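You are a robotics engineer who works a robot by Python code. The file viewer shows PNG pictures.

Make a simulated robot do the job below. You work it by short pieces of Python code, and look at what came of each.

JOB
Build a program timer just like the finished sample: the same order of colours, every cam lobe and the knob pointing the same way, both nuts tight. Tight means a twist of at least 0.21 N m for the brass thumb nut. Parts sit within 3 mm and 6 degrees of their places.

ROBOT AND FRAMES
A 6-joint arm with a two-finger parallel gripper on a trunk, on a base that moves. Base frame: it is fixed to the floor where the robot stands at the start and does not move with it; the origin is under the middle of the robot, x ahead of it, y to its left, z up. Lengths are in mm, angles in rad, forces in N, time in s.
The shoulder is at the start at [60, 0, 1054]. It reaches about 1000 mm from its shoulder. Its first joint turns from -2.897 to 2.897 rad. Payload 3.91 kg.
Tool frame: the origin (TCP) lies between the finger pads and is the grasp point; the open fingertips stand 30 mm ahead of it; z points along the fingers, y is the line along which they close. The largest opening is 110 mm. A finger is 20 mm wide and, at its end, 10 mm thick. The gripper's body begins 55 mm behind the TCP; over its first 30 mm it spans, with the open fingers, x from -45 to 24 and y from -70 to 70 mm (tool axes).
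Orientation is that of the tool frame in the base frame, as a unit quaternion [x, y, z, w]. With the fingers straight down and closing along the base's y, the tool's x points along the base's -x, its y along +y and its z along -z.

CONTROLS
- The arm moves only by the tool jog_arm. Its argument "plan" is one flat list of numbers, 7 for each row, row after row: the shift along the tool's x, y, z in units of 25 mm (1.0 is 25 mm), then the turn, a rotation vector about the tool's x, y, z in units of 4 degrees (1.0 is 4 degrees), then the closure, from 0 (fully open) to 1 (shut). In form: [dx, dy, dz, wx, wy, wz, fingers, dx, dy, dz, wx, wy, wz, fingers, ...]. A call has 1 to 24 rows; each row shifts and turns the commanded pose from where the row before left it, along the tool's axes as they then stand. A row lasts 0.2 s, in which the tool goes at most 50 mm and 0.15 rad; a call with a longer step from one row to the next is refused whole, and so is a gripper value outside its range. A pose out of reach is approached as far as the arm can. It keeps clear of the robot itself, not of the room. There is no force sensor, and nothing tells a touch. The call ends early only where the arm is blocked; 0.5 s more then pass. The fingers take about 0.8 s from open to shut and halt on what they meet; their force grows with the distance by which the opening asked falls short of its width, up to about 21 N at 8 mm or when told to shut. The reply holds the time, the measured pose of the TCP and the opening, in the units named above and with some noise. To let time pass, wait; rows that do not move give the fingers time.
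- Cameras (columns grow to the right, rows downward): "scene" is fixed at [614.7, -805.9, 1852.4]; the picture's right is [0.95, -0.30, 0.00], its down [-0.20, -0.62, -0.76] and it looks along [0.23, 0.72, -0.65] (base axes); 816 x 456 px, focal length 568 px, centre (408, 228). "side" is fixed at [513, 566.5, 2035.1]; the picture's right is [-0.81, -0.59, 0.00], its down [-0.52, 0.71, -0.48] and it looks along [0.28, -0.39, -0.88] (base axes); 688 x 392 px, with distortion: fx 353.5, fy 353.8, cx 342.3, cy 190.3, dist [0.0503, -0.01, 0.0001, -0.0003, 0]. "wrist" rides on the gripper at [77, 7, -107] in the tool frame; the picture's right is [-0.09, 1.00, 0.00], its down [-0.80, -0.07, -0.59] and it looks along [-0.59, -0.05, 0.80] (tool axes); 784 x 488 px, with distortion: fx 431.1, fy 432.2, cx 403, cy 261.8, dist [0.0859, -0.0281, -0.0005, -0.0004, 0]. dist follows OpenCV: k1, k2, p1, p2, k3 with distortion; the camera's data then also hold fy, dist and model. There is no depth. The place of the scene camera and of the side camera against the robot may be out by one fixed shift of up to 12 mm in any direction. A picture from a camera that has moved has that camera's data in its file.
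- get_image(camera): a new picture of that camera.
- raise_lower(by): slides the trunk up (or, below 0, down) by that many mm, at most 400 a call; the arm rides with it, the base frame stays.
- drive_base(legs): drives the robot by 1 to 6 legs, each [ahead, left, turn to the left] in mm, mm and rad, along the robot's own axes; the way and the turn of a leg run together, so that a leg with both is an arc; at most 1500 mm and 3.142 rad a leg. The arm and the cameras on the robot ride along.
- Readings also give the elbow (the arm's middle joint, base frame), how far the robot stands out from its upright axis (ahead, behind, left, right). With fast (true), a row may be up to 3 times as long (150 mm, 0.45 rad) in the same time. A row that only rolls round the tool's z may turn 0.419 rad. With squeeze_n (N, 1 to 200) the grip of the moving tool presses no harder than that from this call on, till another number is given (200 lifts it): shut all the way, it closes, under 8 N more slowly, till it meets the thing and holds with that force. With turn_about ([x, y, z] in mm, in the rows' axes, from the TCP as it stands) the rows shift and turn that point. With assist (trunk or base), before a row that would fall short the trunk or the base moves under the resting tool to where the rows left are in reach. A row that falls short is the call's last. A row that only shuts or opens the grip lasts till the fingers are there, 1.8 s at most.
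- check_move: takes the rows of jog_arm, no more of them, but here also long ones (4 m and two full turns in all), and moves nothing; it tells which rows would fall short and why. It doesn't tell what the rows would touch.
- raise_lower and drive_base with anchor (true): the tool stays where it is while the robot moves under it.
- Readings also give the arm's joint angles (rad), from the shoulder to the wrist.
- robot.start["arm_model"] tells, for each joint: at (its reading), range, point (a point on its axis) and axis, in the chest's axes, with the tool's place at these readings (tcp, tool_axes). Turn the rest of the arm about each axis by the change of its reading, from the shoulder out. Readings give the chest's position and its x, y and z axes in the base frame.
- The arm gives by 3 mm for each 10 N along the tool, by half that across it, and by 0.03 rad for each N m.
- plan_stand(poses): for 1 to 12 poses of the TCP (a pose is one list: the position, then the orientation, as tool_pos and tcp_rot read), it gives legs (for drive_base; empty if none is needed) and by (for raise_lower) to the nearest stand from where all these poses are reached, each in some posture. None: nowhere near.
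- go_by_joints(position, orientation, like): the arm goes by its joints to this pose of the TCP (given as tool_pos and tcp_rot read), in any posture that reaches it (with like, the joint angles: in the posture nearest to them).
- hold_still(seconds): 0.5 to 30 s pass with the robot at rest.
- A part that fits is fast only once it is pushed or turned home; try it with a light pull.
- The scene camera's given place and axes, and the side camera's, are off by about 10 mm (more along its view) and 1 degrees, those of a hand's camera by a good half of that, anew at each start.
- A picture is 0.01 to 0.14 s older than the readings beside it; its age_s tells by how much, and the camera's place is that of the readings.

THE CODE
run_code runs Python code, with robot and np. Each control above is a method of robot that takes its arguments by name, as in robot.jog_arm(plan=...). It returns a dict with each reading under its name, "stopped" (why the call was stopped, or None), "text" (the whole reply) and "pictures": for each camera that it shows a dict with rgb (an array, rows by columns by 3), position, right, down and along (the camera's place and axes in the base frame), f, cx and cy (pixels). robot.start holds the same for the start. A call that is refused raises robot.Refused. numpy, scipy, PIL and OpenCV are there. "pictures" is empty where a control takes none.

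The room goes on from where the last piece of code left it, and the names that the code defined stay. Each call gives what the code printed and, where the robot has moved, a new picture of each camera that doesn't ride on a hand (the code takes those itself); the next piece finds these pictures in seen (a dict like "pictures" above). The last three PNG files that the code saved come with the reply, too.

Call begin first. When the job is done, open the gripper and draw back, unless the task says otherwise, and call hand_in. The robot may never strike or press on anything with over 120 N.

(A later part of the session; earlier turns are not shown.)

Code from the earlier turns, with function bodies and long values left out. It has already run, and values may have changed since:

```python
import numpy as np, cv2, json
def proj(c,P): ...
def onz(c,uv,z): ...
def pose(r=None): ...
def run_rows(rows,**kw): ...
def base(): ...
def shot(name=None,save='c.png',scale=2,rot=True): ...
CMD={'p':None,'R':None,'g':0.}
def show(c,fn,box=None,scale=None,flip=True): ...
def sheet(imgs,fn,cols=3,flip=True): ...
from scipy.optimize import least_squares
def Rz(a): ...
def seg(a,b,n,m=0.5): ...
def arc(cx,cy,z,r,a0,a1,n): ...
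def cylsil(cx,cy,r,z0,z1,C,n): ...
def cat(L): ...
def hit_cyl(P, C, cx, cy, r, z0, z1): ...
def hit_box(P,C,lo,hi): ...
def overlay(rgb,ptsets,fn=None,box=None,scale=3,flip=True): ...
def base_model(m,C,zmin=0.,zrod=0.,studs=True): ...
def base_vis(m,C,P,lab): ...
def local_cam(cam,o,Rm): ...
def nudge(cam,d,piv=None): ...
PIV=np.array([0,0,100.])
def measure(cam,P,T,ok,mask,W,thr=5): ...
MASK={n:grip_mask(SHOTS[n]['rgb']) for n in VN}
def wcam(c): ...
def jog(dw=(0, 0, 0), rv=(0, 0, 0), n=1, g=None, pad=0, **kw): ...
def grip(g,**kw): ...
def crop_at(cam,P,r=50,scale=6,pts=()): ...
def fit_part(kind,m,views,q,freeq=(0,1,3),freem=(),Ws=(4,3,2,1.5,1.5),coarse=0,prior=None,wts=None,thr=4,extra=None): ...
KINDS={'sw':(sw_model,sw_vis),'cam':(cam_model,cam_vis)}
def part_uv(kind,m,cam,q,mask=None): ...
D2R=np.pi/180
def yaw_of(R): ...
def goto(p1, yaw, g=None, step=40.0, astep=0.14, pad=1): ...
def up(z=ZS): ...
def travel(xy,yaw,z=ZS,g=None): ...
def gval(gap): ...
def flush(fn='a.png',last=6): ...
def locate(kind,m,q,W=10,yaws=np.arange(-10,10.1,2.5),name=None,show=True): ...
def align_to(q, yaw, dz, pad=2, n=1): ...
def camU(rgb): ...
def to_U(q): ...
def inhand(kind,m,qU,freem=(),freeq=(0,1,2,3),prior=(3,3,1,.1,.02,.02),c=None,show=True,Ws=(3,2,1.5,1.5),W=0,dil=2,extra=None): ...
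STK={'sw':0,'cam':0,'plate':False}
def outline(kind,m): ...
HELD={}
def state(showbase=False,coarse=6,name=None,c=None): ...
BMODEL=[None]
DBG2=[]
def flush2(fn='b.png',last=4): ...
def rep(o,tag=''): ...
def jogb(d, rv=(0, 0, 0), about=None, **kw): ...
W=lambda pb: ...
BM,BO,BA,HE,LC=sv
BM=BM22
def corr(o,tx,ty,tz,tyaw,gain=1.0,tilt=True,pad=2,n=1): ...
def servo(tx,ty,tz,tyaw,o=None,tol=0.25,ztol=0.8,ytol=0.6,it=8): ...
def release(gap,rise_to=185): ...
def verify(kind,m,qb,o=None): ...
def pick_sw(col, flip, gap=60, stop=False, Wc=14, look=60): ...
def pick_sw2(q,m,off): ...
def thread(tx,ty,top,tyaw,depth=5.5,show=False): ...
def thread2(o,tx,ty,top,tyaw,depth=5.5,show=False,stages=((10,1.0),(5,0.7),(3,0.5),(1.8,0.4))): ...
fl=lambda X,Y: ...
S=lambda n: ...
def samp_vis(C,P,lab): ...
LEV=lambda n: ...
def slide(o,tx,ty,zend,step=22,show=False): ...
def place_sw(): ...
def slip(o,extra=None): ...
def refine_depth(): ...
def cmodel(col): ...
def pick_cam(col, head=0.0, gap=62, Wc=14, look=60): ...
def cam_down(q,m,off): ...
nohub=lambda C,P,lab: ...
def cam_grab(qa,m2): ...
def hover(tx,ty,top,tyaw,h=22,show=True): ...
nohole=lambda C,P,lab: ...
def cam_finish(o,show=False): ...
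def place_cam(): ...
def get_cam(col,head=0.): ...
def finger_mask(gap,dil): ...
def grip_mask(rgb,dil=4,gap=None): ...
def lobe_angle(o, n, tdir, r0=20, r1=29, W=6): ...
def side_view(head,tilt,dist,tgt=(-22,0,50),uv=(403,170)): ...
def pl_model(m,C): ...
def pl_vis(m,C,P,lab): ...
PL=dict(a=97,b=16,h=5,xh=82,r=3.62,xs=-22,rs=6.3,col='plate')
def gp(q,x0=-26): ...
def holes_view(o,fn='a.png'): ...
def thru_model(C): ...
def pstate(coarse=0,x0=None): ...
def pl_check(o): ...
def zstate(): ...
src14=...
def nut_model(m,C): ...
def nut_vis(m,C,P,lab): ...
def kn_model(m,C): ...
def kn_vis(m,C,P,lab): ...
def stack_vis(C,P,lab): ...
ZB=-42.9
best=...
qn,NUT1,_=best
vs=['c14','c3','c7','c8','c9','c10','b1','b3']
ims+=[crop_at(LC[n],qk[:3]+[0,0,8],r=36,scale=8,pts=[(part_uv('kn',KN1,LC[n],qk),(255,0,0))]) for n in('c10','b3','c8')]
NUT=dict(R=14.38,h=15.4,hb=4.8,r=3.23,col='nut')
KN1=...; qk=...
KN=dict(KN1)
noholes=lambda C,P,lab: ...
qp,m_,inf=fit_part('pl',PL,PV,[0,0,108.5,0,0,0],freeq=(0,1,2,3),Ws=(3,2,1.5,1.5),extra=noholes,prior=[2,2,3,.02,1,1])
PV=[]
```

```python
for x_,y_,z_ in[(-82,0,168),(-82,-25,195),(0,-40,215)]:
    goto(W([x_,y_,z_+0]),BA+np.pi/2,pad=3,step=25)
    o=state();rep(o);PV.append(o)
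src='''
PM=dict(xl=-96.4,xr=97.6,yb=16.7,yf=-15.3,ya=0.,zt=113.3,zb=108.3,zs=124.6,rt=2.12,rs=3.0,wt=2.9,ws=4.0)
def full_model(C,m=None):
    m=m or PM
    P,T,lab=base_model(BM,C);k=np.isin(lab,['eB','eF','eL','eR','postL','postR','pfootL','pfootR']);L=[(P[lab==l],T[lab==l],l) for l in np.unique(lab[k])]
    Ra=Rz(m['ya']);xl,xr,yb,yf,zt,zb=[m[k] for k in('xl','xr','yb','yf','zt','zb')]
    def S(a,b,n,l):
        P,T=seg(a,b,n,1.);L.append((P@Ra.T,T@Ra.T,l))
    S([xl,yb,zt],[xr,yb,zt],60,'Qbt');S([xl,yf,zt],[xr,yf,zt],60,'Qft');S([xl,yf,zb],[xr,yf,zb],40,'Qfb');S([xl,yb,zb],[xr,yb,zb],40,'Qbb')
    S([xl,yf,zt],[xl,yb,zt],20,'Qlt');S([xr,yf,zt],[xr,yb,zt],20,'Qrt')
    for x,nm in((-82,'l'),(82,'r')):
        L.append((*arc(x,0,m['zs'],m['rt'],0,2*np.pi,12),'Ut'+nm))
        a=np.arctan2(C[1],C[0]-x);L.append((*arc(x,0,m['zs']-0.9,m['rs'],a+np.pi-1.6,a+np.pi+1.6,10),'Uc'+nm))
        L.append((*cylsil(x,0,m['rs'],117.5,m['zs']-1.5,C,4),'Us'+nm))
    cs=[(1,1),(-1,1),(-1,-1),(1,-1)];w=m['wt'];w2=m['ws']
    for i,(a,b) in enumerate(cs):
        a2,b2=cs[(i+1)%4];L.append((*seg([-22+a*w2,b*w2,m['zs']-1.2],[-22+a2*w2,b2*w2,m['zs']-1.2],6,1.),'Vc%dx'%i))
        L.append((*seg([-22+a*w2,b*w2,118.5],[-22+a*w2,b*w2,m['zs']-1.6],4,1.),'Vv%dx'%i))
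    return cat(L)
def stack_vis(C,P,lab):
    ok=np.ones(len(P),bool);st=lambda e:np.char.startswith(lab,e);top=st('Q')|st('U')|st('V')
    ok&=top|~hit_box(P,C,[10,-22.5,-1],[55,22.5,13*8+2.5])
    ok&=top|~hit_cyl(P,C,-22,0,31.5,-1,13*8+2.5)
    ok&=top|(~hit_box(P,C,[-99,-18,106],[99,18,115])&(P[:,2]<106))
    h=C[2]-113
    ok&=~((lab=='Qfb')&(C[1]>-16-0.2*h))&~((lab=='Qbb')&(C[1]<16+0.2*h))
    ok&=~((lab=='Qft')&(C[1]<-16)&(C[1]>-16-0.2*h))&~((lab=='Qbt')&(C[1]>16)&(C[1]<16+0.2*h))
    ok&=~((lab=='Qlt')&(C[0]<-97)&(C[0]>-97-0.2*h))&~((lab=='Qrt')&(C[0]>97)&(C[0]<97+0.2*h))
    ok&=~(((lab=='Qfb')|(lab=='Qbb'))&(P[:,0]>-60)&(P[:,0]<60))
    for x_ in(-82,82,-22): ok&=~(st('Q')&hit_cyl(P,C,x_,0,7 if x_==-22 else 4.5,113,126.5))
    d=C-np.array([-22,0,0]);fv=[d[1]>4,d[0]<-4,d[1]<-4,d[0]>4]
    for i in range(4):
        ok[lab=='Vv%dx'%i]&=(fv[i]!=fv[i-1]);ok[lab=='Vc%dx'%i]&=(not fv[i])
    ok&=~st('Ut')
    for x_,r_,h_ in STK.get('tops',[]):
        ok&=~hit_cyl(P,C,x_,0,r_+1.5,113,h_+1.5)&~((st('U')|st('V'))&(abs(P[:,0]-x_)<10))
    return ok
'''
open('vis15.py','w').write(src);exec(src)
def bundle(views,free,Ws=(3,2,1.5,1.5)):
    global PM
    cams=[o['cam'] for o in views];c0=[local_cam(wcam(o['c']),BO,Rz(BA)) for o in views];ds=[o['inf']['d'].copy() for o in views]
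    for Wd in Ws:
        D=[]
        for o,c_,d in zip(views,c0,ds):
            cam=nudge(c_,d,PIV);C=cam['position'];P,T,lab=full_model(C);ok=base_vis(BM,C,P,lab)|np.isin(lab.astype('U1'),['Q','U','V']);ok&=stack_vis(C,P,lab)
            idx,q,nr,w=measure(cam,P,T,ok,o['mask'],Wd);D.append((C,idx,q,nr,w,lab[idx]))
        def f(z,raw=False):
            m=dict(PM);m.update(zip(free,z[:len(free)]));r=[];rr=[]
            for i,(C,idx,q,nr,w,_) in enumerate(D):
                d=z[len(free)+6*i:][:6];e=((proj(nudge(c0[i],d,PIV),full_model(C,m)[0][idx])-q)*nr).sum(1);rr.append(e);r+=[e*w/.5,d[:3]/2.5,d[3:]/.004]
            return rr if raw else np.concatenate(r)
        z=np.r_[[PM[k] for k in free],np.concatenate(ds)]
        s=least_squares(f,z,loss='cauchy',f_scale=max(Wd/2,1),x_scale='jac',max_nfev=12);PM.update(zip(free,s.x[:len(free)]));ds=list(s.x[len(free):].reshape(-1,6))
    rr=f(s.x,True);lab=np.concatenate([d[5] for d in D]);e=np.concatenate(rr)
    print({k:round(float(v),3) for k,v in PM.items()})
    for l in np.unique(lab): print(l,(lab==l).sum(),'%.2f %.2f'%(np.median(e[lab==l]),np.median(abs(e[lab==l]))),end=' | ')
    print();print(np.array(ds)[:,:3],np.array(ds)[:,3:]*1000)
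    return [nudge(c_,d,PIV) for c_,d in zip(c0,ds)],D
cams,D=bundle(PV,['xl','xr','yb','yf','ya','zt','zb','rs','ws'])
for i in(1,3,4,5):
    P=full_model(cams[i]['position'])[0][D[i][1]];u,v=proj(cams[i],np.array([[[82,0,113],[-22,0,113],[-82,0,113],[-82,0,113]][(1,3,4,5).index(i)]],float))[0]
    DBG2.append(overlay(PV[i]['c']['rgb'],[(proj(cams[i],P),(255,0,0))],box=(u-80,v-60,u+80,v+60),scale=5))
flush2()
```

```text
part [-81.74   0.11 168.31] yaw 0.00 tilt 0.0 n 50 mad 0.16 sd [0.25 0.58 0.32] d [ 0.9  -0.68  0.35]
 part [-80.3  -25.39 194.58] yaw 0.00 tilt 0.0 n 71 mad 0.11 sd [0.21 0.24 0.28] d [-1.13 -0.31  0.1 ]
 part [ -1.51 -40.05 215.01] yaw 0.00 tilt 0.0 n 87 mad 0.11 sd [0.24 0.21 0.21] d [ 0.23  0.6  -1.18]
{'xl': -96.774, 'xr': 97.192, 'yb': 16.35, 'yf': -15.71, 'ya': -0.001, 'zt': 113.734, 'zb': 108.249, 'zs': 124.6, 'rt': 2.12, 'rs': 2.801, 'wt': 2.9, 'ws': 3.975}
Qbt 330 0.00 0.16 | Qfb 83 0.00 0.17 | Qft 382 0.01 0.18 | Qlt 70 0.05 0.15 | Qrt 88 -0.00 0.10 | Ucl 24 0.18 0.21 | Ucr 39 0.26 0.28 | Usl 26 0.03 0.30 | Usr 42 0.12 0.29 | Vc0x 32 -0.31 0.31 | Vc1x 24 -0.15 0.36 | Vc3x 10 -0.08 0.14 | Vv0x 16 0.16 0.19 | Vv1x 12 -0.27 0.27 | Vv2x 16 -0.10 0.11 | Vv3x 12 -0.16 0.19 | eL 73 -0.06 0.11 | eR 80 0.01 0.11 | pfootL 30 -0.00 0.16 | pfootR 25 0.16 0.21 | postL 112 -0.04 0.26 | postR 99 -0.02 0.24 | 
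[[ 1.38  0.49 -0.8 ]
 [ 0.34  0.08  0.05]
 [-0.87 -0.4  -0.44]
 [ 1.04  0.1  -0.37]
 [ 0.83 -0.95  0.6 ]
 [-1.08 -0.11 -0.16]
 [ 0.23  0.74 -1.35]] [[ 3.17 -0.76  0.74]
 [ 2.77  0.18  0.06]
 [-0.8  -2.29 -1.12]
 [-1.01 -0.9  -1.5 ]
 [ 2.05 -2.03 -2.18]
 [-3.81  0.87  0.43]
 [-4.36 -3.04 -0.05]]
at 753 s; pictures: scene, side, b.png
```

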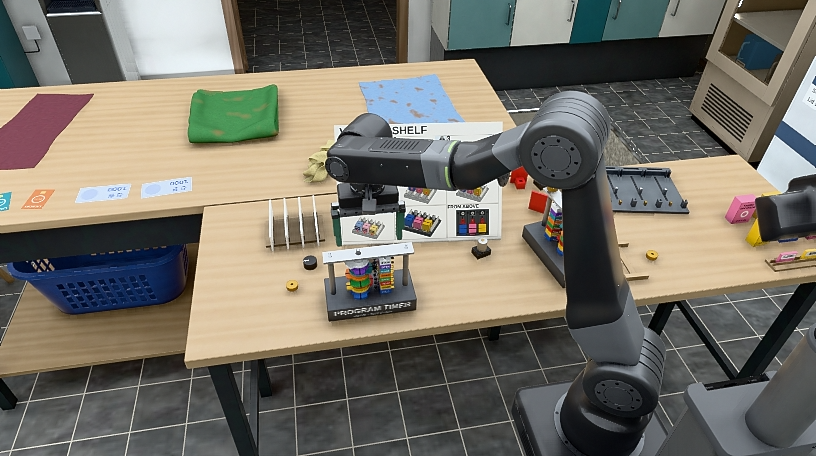

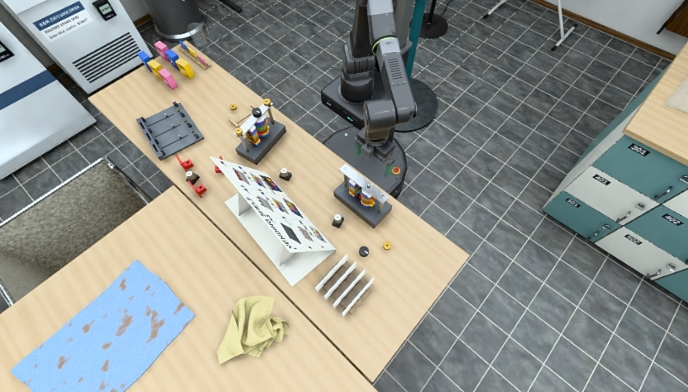

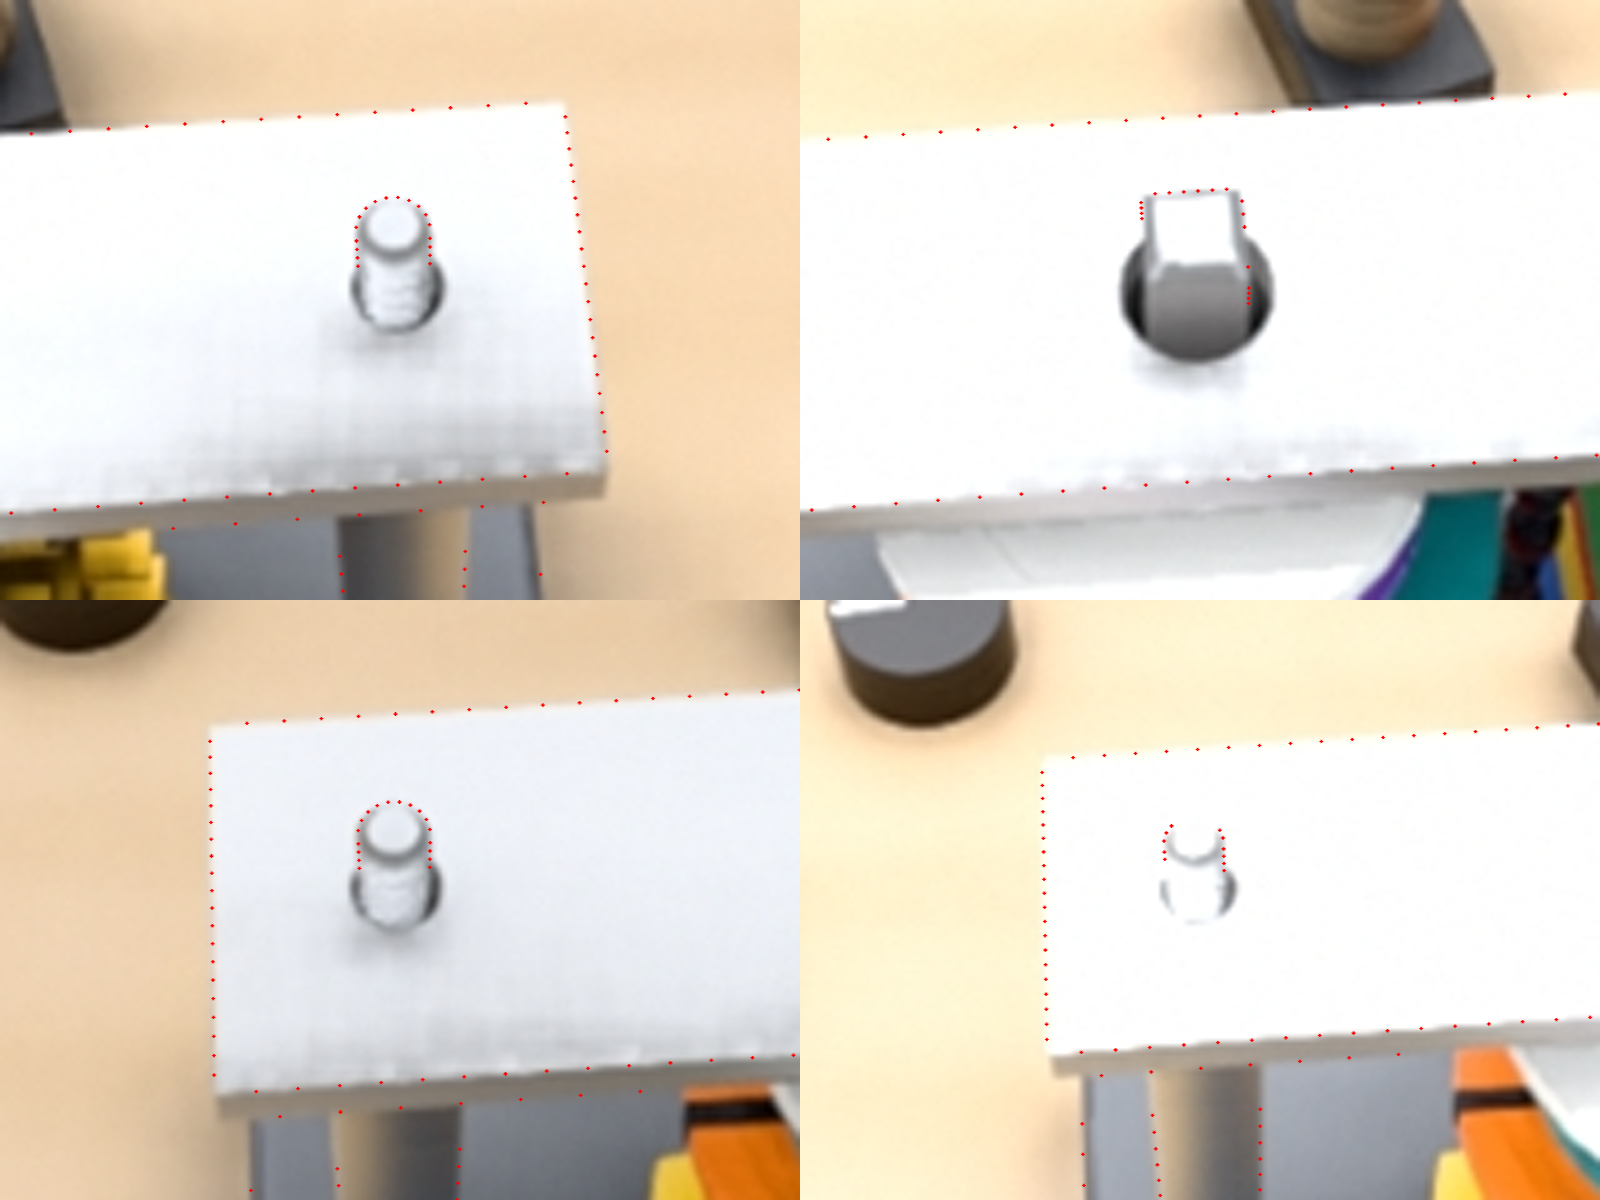

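```python
_bv0=globals().get('_bv0',base_vis)
def base_vis(m,C,P,lab): return _bv0(m,C,P,lab)|np.isin(lab.astype('U1'),['Q','U','V'])
BMODEL[0]=full_model
for o in PV: rep(state(c=o['c']))
NUT['outline']=[(14.6*np.cos(a),14.6*np.sin(a)) for a in np.arange(12)*np.pi/6+np.pi/12]
KN['outline']=[(17*np.cos(a),17*np.sin(a)) for a in np.arange(24)*np.pi/12]
ZTT=848.9
travel((1525,-13),BA+np.pi/2,g=gval(60))
goto([1525,-13,ZTT+34+90],BA+np.pi/2,pad=2,step=30)
c=shot(save=None);show(c,'a.png');print(pose()[0])
```

```text
part [ 82.73   0.55 199.56] yaw 0.00 tilt 0.0 n 223 mad 0.16 sd [0.04 0.05 0.14] d [ 1.38  0.49 -0.8 ]
 part [ 83.19   0.1  164.04] yaw 0.00 tilt 0.0 n 197 mad 0.18 sd [0.04 0.05 0.11] d [0.34 0.08 0.05]
 part [ 29.72  -0.3  175.93] yaw 0.00 tilt 0.0 n 276 mad 0.17 sd [0.04 0.03 0.06] d [-0.88 -0.4  -0.44]
 part [-22.61  -0.92 169.31] yaw 0.00 tilt 0.0 n 249 mad 0.18 sd [0.05 0.03 0.07] d [ 1.04  0.1  -0.37]
 part [-81.83  -0.37 168.53] yaw 0.00 tilt 0.0 n 209 mad 0.18 sd [0.04 0.08 0.14] d [ 0.83 -0.95  0.6 ]
 part [-80.29 -24.74 194.4 ] yaw 0.00 tilt 0.0 n 247 mad 0.22 sd [0.05 0.06 0.1 ] d [-1.08 -0.11 -0.17]
 part [ -1.51 -39.68 214.93] yaw 0.00 tilt 0.0 n 223 mad 0.14 sd [0.07 0.08 0.17] d [ 0.24  0.74 -1.35]
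[1525.6  -13.   970.5]
at 760 s; pictures: scene, side, a.png
```

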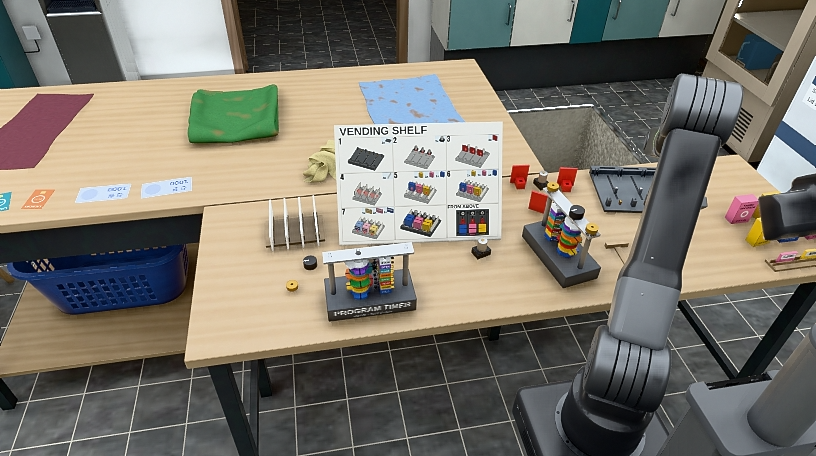

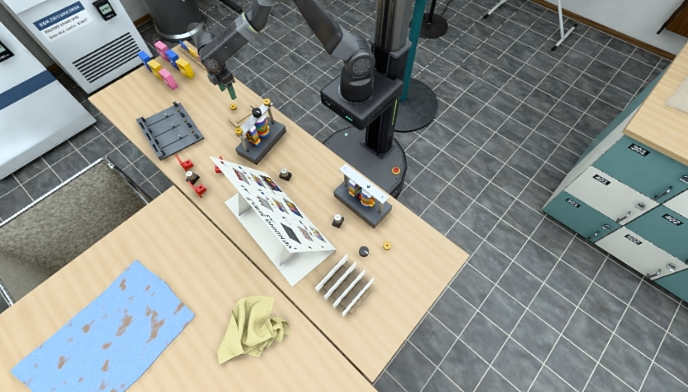

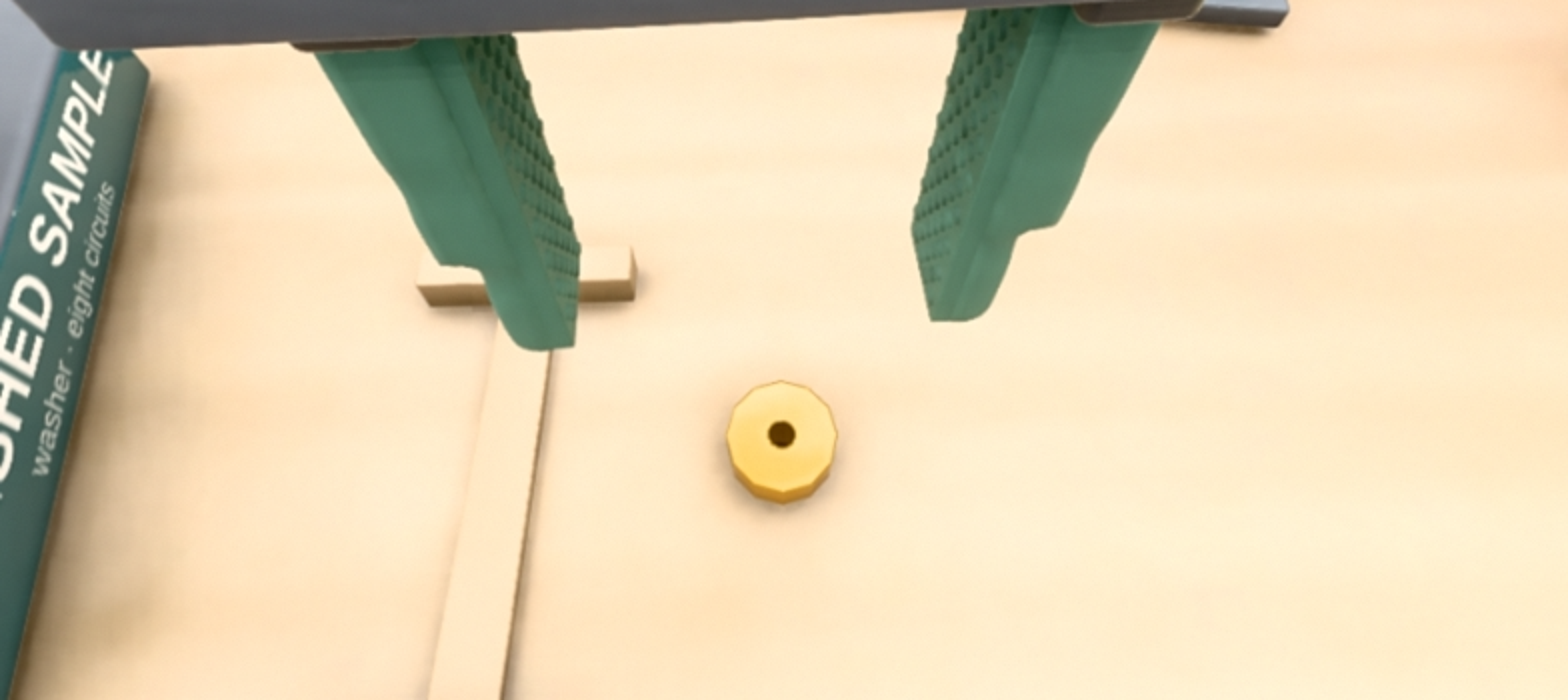

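```python
p_=onz(wcam(c),fl(781,433),ZTT+15.4);print(p_)
q=np.array([p_[0],p_[1],ZTT,BA+np.pi/2,0,0])
q,inf,c=locate('nut',NUT,q,W=4,yaws=np.arange(-15,15,2.5))
align_to(q,q[3],34+30,n=3)
q,inf,c=locate('nut',NUT,q,W=6,yaws=np.arange(-6,6.1,2))
flush()
```

```text
[1532.16  -13.86  864.3 ]
  part [1532.78  -12.17  844.28] 93.57 n 81 mad 0.20 sd [0.08 0.2  0.57] in tool [ -2.58  -7.52 126.17]
  part [1532.29  -12.75  845.4 ] 94.15 n 81 mad 0.28 sd [0.06 0.21 0.39] in tool [-1.1   0.54 64.3 ]
at 761 s; pictures: scene, side, a.png
```

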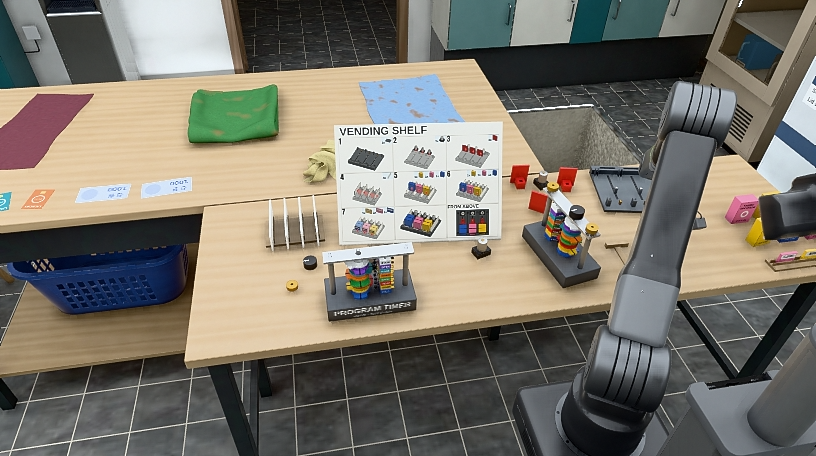

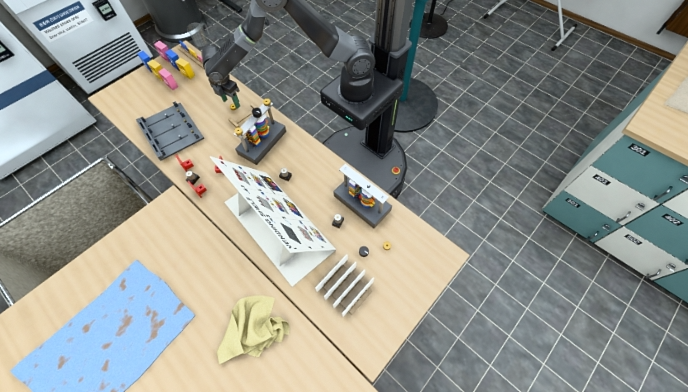

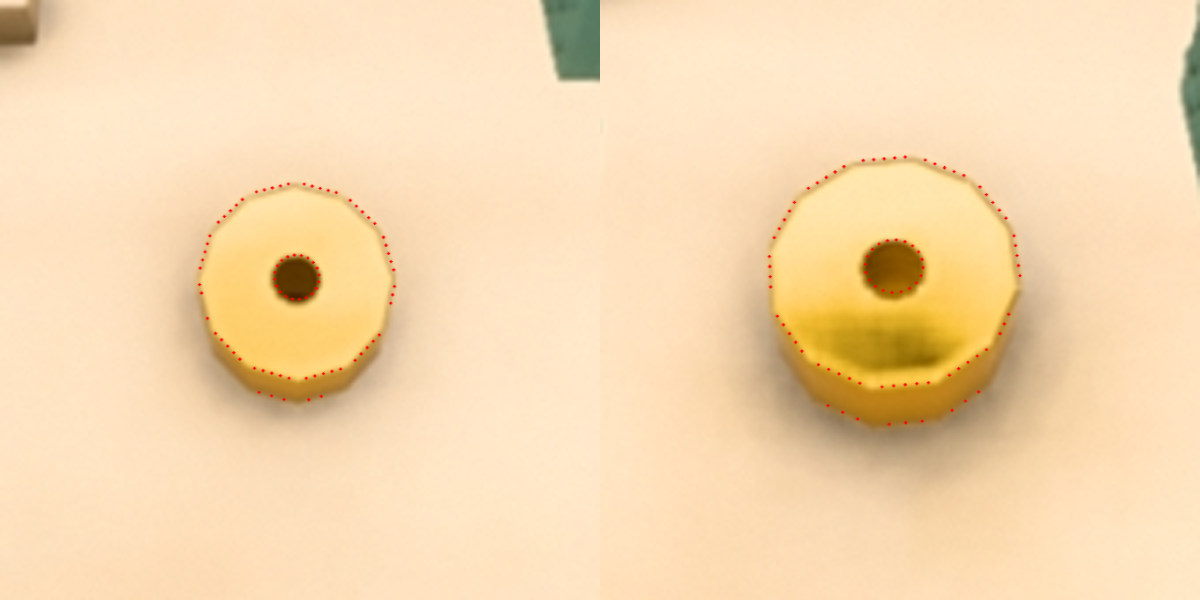

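```python
VW=[]
p0,_=pose()
for d in [(0,0,10),(-45,0,10),(45,0,10),(0,-40,10),(0,20,0),(0,0,0)]:
    goto(p0+np.array(d),q[3],pad=3,step=25)
    q1,inf,c=locate('nut',NUT,q,W=6,yaws=[0],show=False);VW.append((wcam(c),grip_mask(c['rgb'],3)))
q2,m2,inf=fit_part('nut',NUT,VW,q,freeq=(0,1,2,3),freem=('R','r','hb'),Ws=(5,4,3,3),prior=[5,5,5,.1,1,1])
print(q2,m2,inf['mad'],inf['sd'])
```

```text
part [1532.23  -11.65  845.18] 94.56 n 81 mad 0.23 sd [0.05 0.19 0.41] in tool [-0.62  1.16 74.81]
  part [1533.56  -12.5   845.17] 94.3 n 72 mad 0.20 sd [0.16 0.22 0.51] in tool [  0.13 -45.68  73.93]
  part [1530.13  -11.99  843.15] 94.6 n 60 mad 0.25 sd [0.17 0.23 0.59] in tool [-4.9  46.34 76.45]
  part [1532.4   -10.91  847.31] 94.89 n 91 mad 0.19 sd [0.05 0.31 0.42] in tool [-41.39  -1.42  73.11]
  part [1532.27  -12.46  844.87] 94.62 n 76 mad 0.28 sd [0.04 0.14 0.34] in tool [17.03  1.01 63.73]
  part [1532.77  -11.78  846.33] 94.68 n 82 mad 0.24 sd [0.05 0.18 0.35] in tool [-1.16  0.36 64.58]
[1532.45  -15.1   851.68    1.64    0.      0.  ] {'R': np.float64(13.519691527900063), 'h': 15.4, 'hb': np.float64(1.8110856180827295), 'r': np.float64(3.531638538596467), 'col': 'nut', 'outline': [(np.float64(14.102517063820397), np.float64(3.778758058496803)), (np.float64(10.323759005323595), np.float64(10.323759005323593)), (np.float64(3.778758058496806), np.float64(14.102517063820395)), (np.float64(-3.778758058496801), np.float64(14.102517063820397)), (np.float64(-10.323759005323593), np.float64(10.323759005323595)), (np.float64(-14.102517063820397), np.float64(3.7787580584968)), (np.float64(-14.102517063820397), np.float64(-3.7787580584968037)), (np.float64(-10.323759005323597), np.float64(-10.323759005323593)), (np.float64(-3.778758058496814), np.float64(-14.102517063820393)), (np.float64(3.778758058496796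), np.float64(-14.102517063820398)), (np.float64(10.323759005323591), np.float64(-10.323759005323597)), (np.float64(14.102517063820393), np.float64(-3.778758058496815))]} 0.6617122888515943 [0.02 0.07 0.14 0.01 0.02 0.03 0.26]
at 768 s; pictures: scene, side
```

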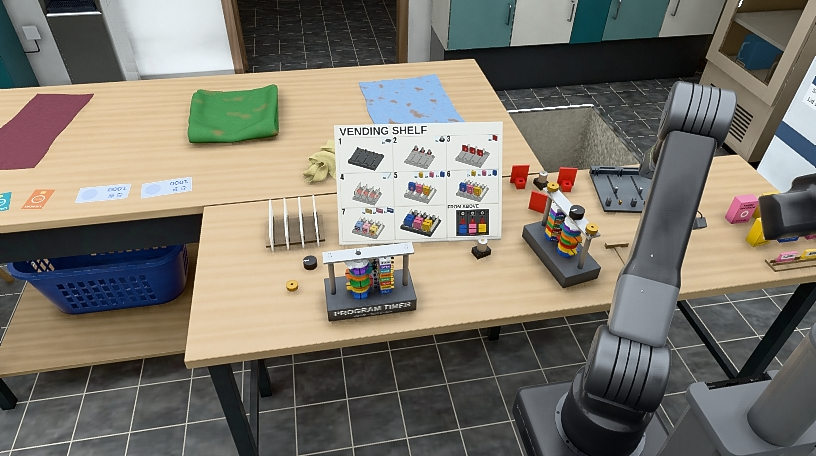

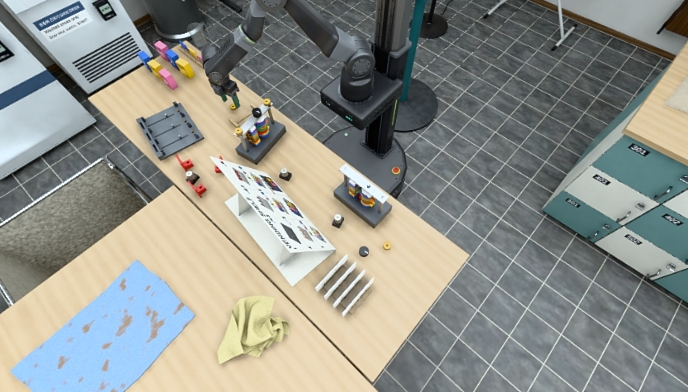

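```python
def roll(dyaw,g=None,dz=0.,step=0.3,pad=2,**kw):
    # pure roll about the tool axis; dyaw is in the world sense (positive = anticlockwise from above), dz is downwards
    g=CMD['g'] if g is None else g;CMD['g']=g
    n=int(np.ceil(abs(dyaw)/(step if dz==0 else min(step,0.14))))
    return run_rows([[0,0,dz/n/25,0,0,-np.degrees(dyaw/n)/4,g]]*n+[[0]*6+[g]]*pad,**kw)
qn=np.array([1532.4,-13.8,848.9,94.6*D2R,0,0]);mN=dict(NUT,R=13.95,r=3.45,hb=3.5)
RV=[];cur=0
for a in (-60,-30,0,30,60,90,110,0):
    roll((a-cur)*D2R,pad=4);cur=a
    q1,inf,c=locate('nut',mN,qn,W=6,yaws=[0],show=a in(-60,90));RV.append((a,c,q1,to_U(q1)))
    print(a,to_U(q1)[:3],pose()[0])
flush()
```

```text
part [1533.05  -13.55  849.53] 94.27 n 86 mad 0.33 sd [0.15 0.11 0.34] in tool [ 1.94  0.32 59.38]
-60 [ -1.94   0.32 -59.38] [1535.1  -12.4  908.9]
  part [1532.54  -14.08  849.75] 94.3 n 86 mad 0.35 sd [0.11 0.18 0.39] in tool [ 2.15  0.19 60.26]
-30 [ -2.15   0.19 -60.26] [1533.8  -12.   910. ]
  part [1532.55  -13.94  849.45] 94.56 n 87 mad 0.29 sd [0.05 0.17 0.34] in tool [ 1.01  1.4  60.37]
0 [ -1.01   1.4  -60.37] [1534.3  -12.4  909.8]
  part [1531.67  -12.37  844.77] 94.51 n 87 mad 0.12 sd [0.08 0.12 0.29] in tool [-1.33  1.52 64.94]
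30 [  1.33   1.52 -64.94] [1533.8  -12.4  909.7]
  part [1532.76  -13.92  849.47] 94.41 n 87 mad 0.30 sd [0.17 0.12 0.39] in tool [ 0.28  1.91 60.04]
60 [ -0.28   1.91 -60.04] [1533.5  -12.   909.5]
  part [1532.55  -14.24  849.07] 94.39 n 88 mad 0.35 sd [0.22 0.05 0.42] in tool [-0.98  1.28 61.25]
90 [  0.98   1.28 -61.25] [1533.8  -12.4  910.3]
  part [1532.79  -13.71  850.05] 94.99 n 86 mad 0.29 sd [0.19 0.09 0.38] in tool [-1.1   0.76 60.56]
110 [  1.1    0.76 -60.56] [1533.7  -12.4  910.6]
  part [1532.72  -13.89  850.39] 94.4 n 86 mad 0.33 sd [0.05 0.17 0.35] in tool [ 1.2   1.09 60.52]
0 [ -1.2    1.09 -60.52] [1533.7  -12.1  910.9]
at 780 s; pictures: scene, side, a.png
```

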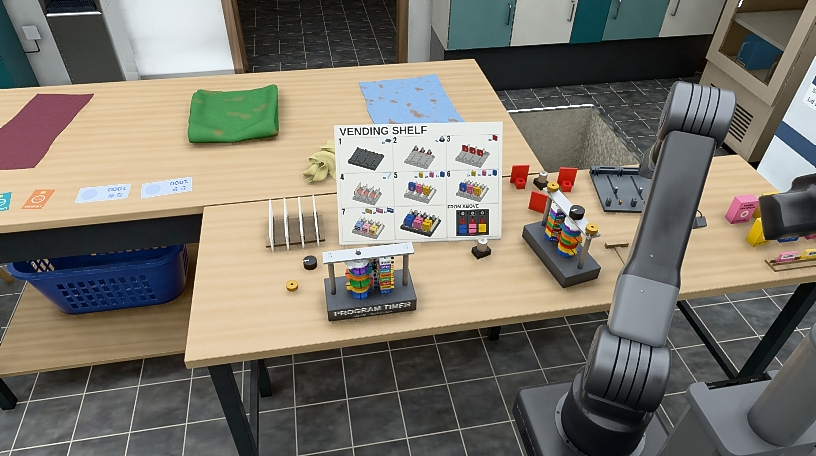

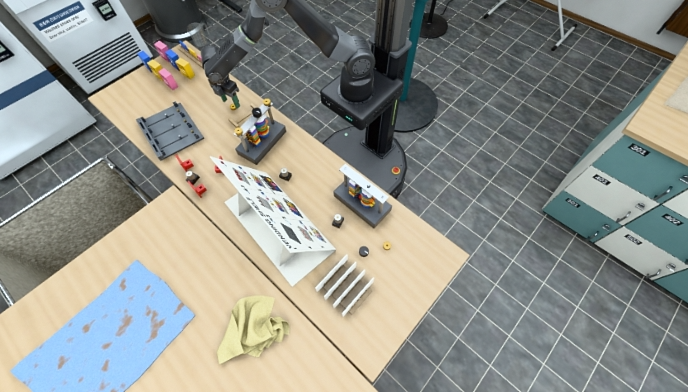

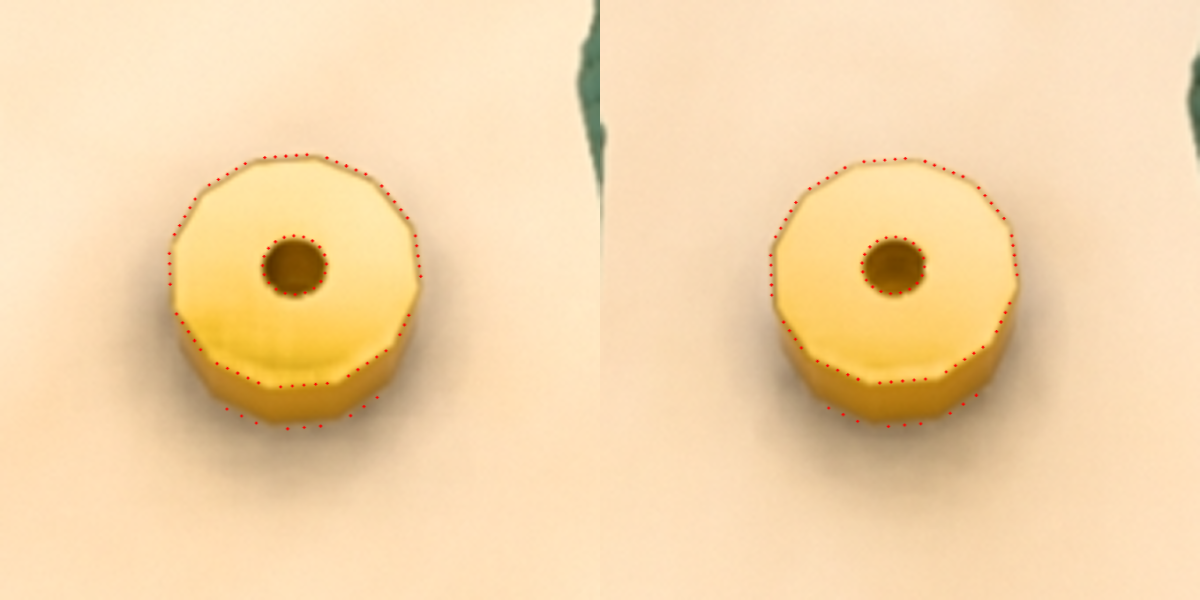

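```python
def hole_px(c,qU,r=3.5,h=15.4,W=4):
    cam=camU(c['rgb']);z=qU[2]+h;x=np.array([qU[0],qU[1],r])
    for W_ in (W,2,1.5):
        P,T=arc(x[0],x[1],z,x[2],0,2*np.pi,36);idx,qq,nr,w=measure(cam,P,T,np.ones(36,bool),None,W_,8)
        f=lambda x:((proj(cam,arc(x[0],x[1],z,x[2],0,2*np.pi,36)[0][idx])-qq)*nr).sum(1)*w/.3
        s=least_squares(f,x,loss='cauchy');x=s.x
    return proj(cam,np.array([x[0],x[1],z]))[0],x,np.median(abs(s.fun))*.3
def roll_tri(items):
    cu=camU(None)
    f=lambda P:np.concatenate([proj(cu,Rz(-a*D2R)@P)[0]-uv for a,uv in items])
    s=least_squares(f,np.array([0,0,-40.]));print('  tri',s.x,'res',np.round(s.fun,2));return s.x
it=[]
for a,c,q1,qU in RV:
    uv,x,e=hole_px(c,qU);it.append((a,uv));print(a,uv,x,e)
Ph=roll_tri(it)
print('nut top world z',np.mean([o[2][2]*0 for o in RV])+909.9+Ph[2],' bottom',909.9+Ph[2]-15.4)
```

```text
-60 [408.04 182.53] [-2.44  0.31  3.54] 0.08597451396018846
-30 [407.9 181.1] [-2.61  0.27  3.58] 0.06308508364359536
0 [411.53 183.26] [-1.55  1.6   3.57] 0.09807881402492553
30 [411.78 184.86] [1.41 1.58 3.56] 0.04209980597822681
60 [412.92 185.79] [-0.61  2.07  3.52] 0.050906610354142505
90 [411.03 187.73] [0.77 1.27 3.51] 0.0751064303100064
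110 [409.67 188.72] [0.8  0.73 3.53] 0.08726759211768043
0 [410.28 182.58] [-1.79  1.14  3.53] 0.12715843298005078
  tri [ -1.11   1.24 -46.42] res [-1.59 -0.81  0.78  0.57 -0.92 -0.6  -0.05 -0.47 -1.16  0.62 -0.35  0.44 -0.19  0.25  0.33  0.07]
nut top world z 863.4804487363485  bottom 848.0804487363486
at 780 s; pictures: none, as the robot has not moved
```

```python
def jogU(d,dyaw=0.,**kw):
    p,R=pose();return jog(Rz(yaw_of(R))@np.array(d,float),[0,0,dyaw],**kw)
jogU([Ph[0],Ph[1],Ph[2]+18.6],n=4,pad=3)
it=[];cur=0
for a in (-45,45,100,0):
    roll((a-cur)*D2R,pad=4);cur=a;c=shot(save=None)
    uv,x,e=hole_px(c,np.array([0,0,-34.]),W=6);it.append((a,uv));print(a,uv,x,e)
Ph=roll_tri(it);print(pose()[0])
show(c,'a.png')
```

```text
-45 [408.76 223.3 ] [0.09 0.15 3.64] 0.10369299572259484
45 [409.07 224.65] [0.63 0.22 3.53] 0.03694366577747435
100 [408.2  224.18] [ 0.42 -0.06  3.52] 0.08144061919474418
0 [407.68 223.32] [ 0.07 -0.21  3.63] 0.10335921535546037
  tri [ -0.04   0.14 -18.12] res [-0.27  0.23 -0.39 -0.66  0.17  0.01  1.02  0.41]
[1533.2  -14.5  882.4]
at 789 s; pictures: scene, side, a.png
```

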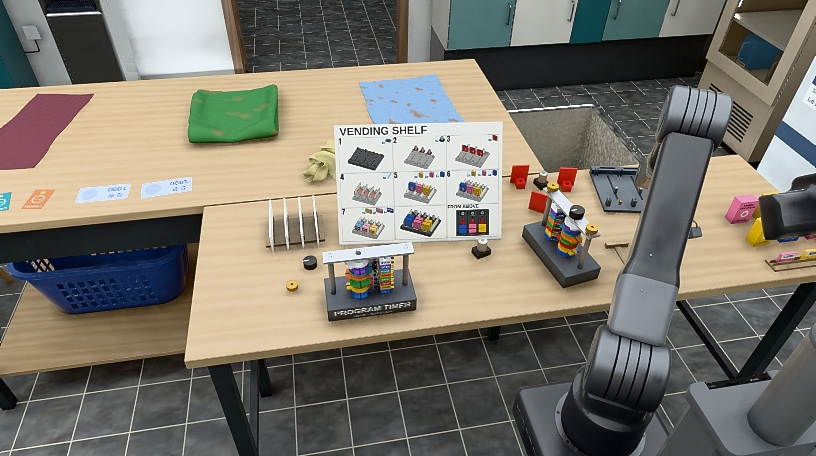

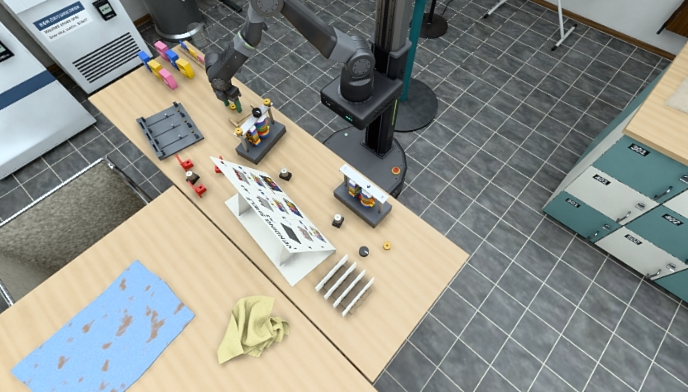

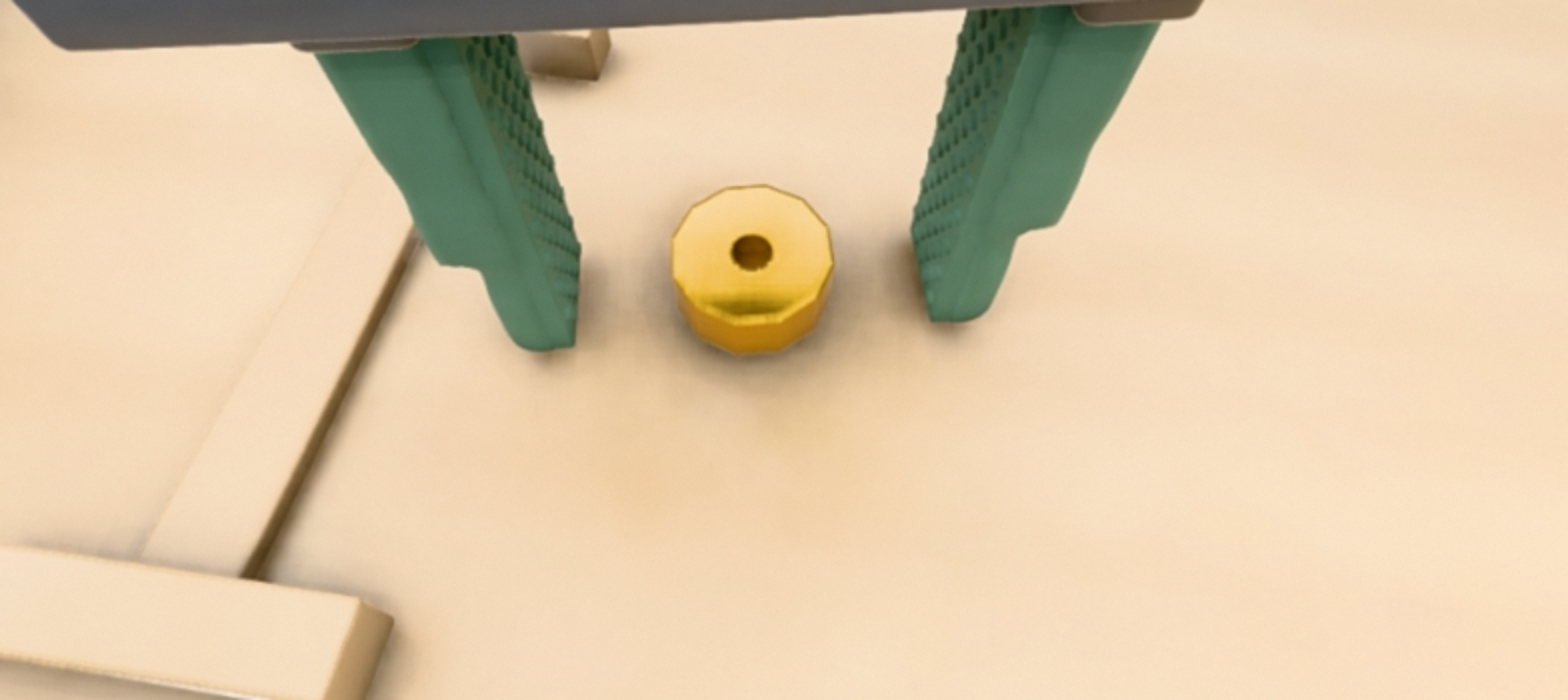

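```python
qU=np.array([Ph[0],Ph[1],Ph[2]-15.4,0,0,0]);mN=dict(NUT,R=14.1,r=3.55,hb=4.5)
qa,mN2,inf,c=inhand('nut',mN,qU,freem=['R','r','hb'],freeq=(0,1,3),c=c,prior=(1,1,1,.1,1,1))
print({k:v for k,v in mN2.items() if k!='outline'})
grip(gval(34));g=grip(1.0);print('gap',g)
c=shot(save=None);print(hole_px(c,qa))
jog([0,0,25],n=3,pad=2)
qb,_,inf,c=inhand('nut',mN2,qa,freeq=(0,1,3),prior=(1,1,1,.1,1,1));print(hole_px(c,qa))
flush();show(c,'b.png')
```

```text
in hand [ -0.25  -0.21 -33.52] [0.52 0.   0.  ] {'R': 13.64, 'r': 3.63, 'hb': 3.95} n 87 mad 0.11 sd [0.03 0.03 0.02]
{'R': np.float64(13.637416337883996), 'h': 15.4, 'hb': np.float64(3.949734621280285), 'r': np.float64(3.6251073251888175), 'col': 'nut'}
gap 26.0
(array([408.7 , 223.25]), array([-0.22,  0.15,  3.61]), np.float64(0.07108063864719165))
  in hand [ -0.24   0.16 -33.52] [0.52 0.   0.  ] {} n 72 mad 0.24 sd [0.04 0.04 0.02]
(array([408.69, 223.23]), array([-0.23,  0.15,  3.64]), np.float64(0.06902711884847806))
at 792 s; pictures: scene, side, a.png, b.png
```

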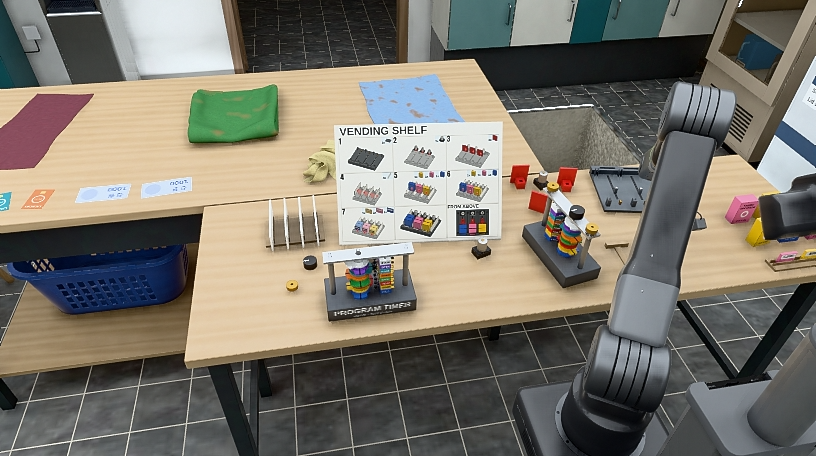

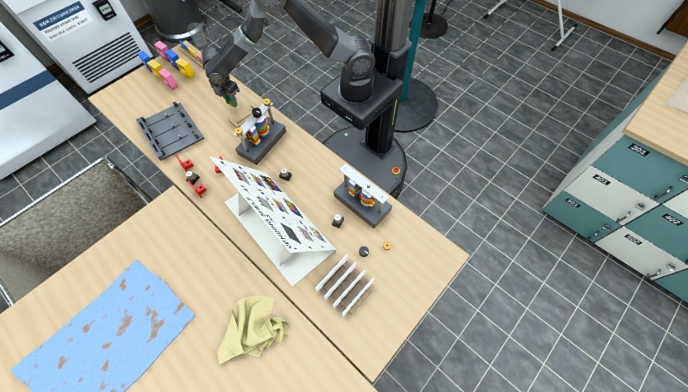

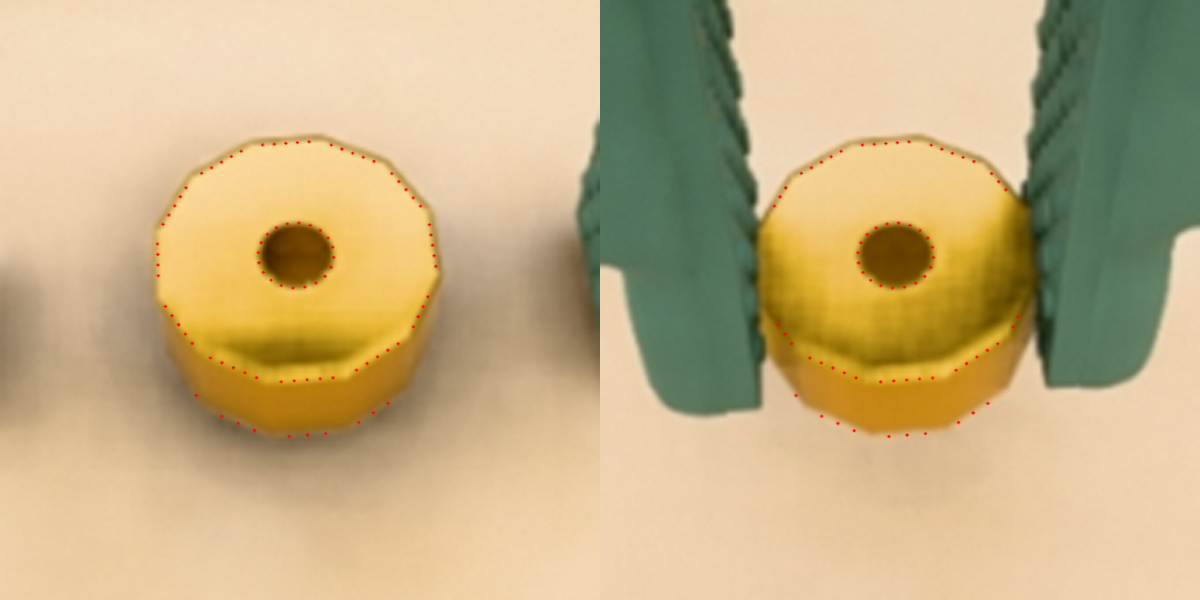

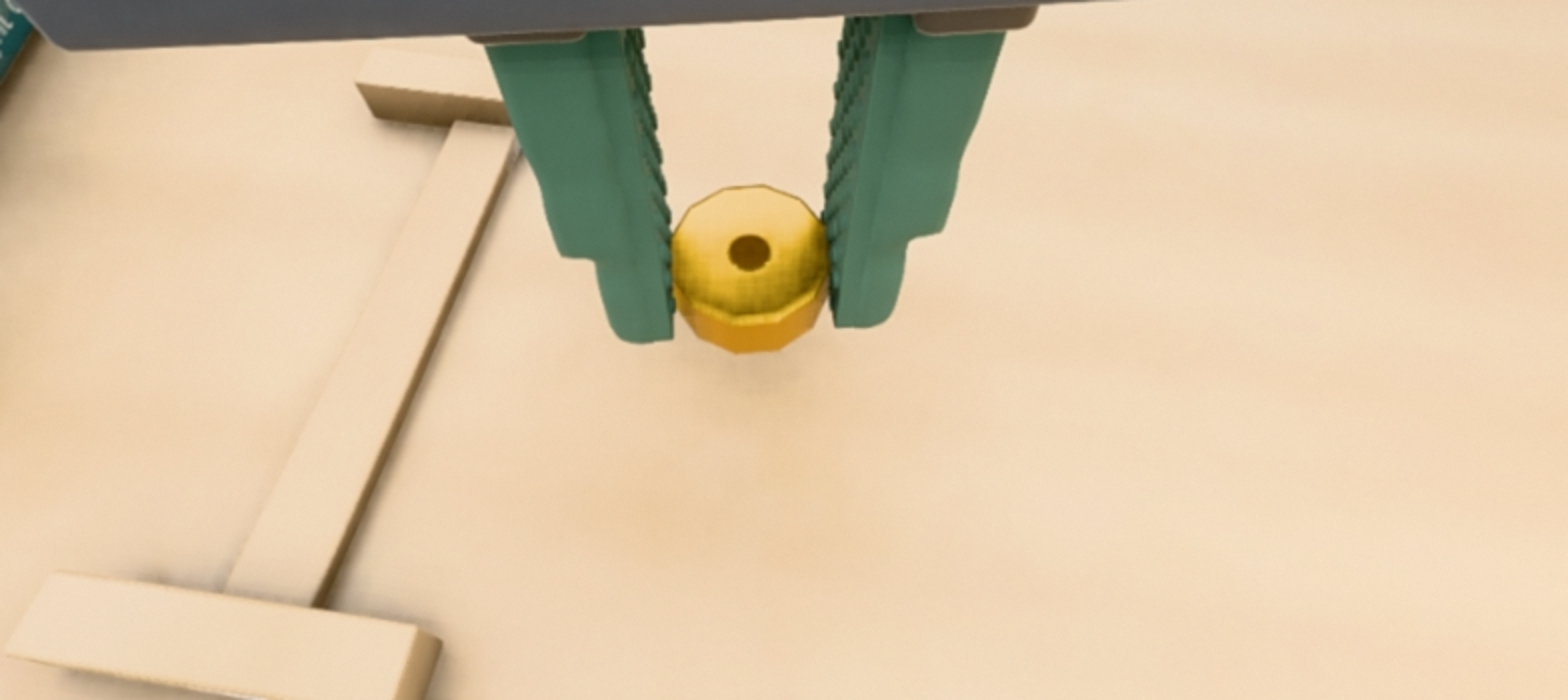

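```python
qb[3]=0.0
HELD.clear();HELD.update(kind='nut',m=mN2,q=qb.copy(),extra=None,uv=hole_px(c,qb)[0])
def nsl(o):
    uv,x,e=hole_px(o['c'],HELD['q'],W=3);return np.r_[x[:2]-HELD['q'][:2],e]
o=hover(82,0,124.6,np.pi/2,h=22);print(nsl(o))
for dz,gain in((10,1.),(5,.7),(3,.6)):
    corr(o,82,0,124.6+dz,np.pi/2,gain=gain,tilt=dz>4,pad=3);o=state(dz==3);rep(o,'near')
flush2();show(o['c'],'a.png')
```

```text
hover part [ 82.31  -0.17 145.9 ] yaw 89.83 tilt [-0.04 -0.23] n 170 mad 0.18 sd [0.07 0.05 0.13] d [-0.4   0.42 -0.46]
  slip [ 0.09 -0.07  0.21  0.2 ]
[ 0.18 -0.07  0.05]
near part [ 81.98  -0.57 134.75] yaw 89.85 tilt [-0.05 -0.33] n 168 mad 0.16 sd [0.06 0.05 0.11] d [ 0.21 -0.21 -0.52]
near part [ 81.9    0.13 129.68] yaw 89.86 tilt [0.02 0.33] n 159 mad 0.19 sd [0.05 0.05 0.11] d [-0.    0.8  -0.87]
near part [ 82.55  -0.17 127.63] yaw 89.84 tilt [0.05 0.41] n 147 mad 0.31 sd [0.06 0.06 0.15] d [-0.23  0.99 -0.98]
at 801 s; pictures: scene, side, b.png, a.png
```

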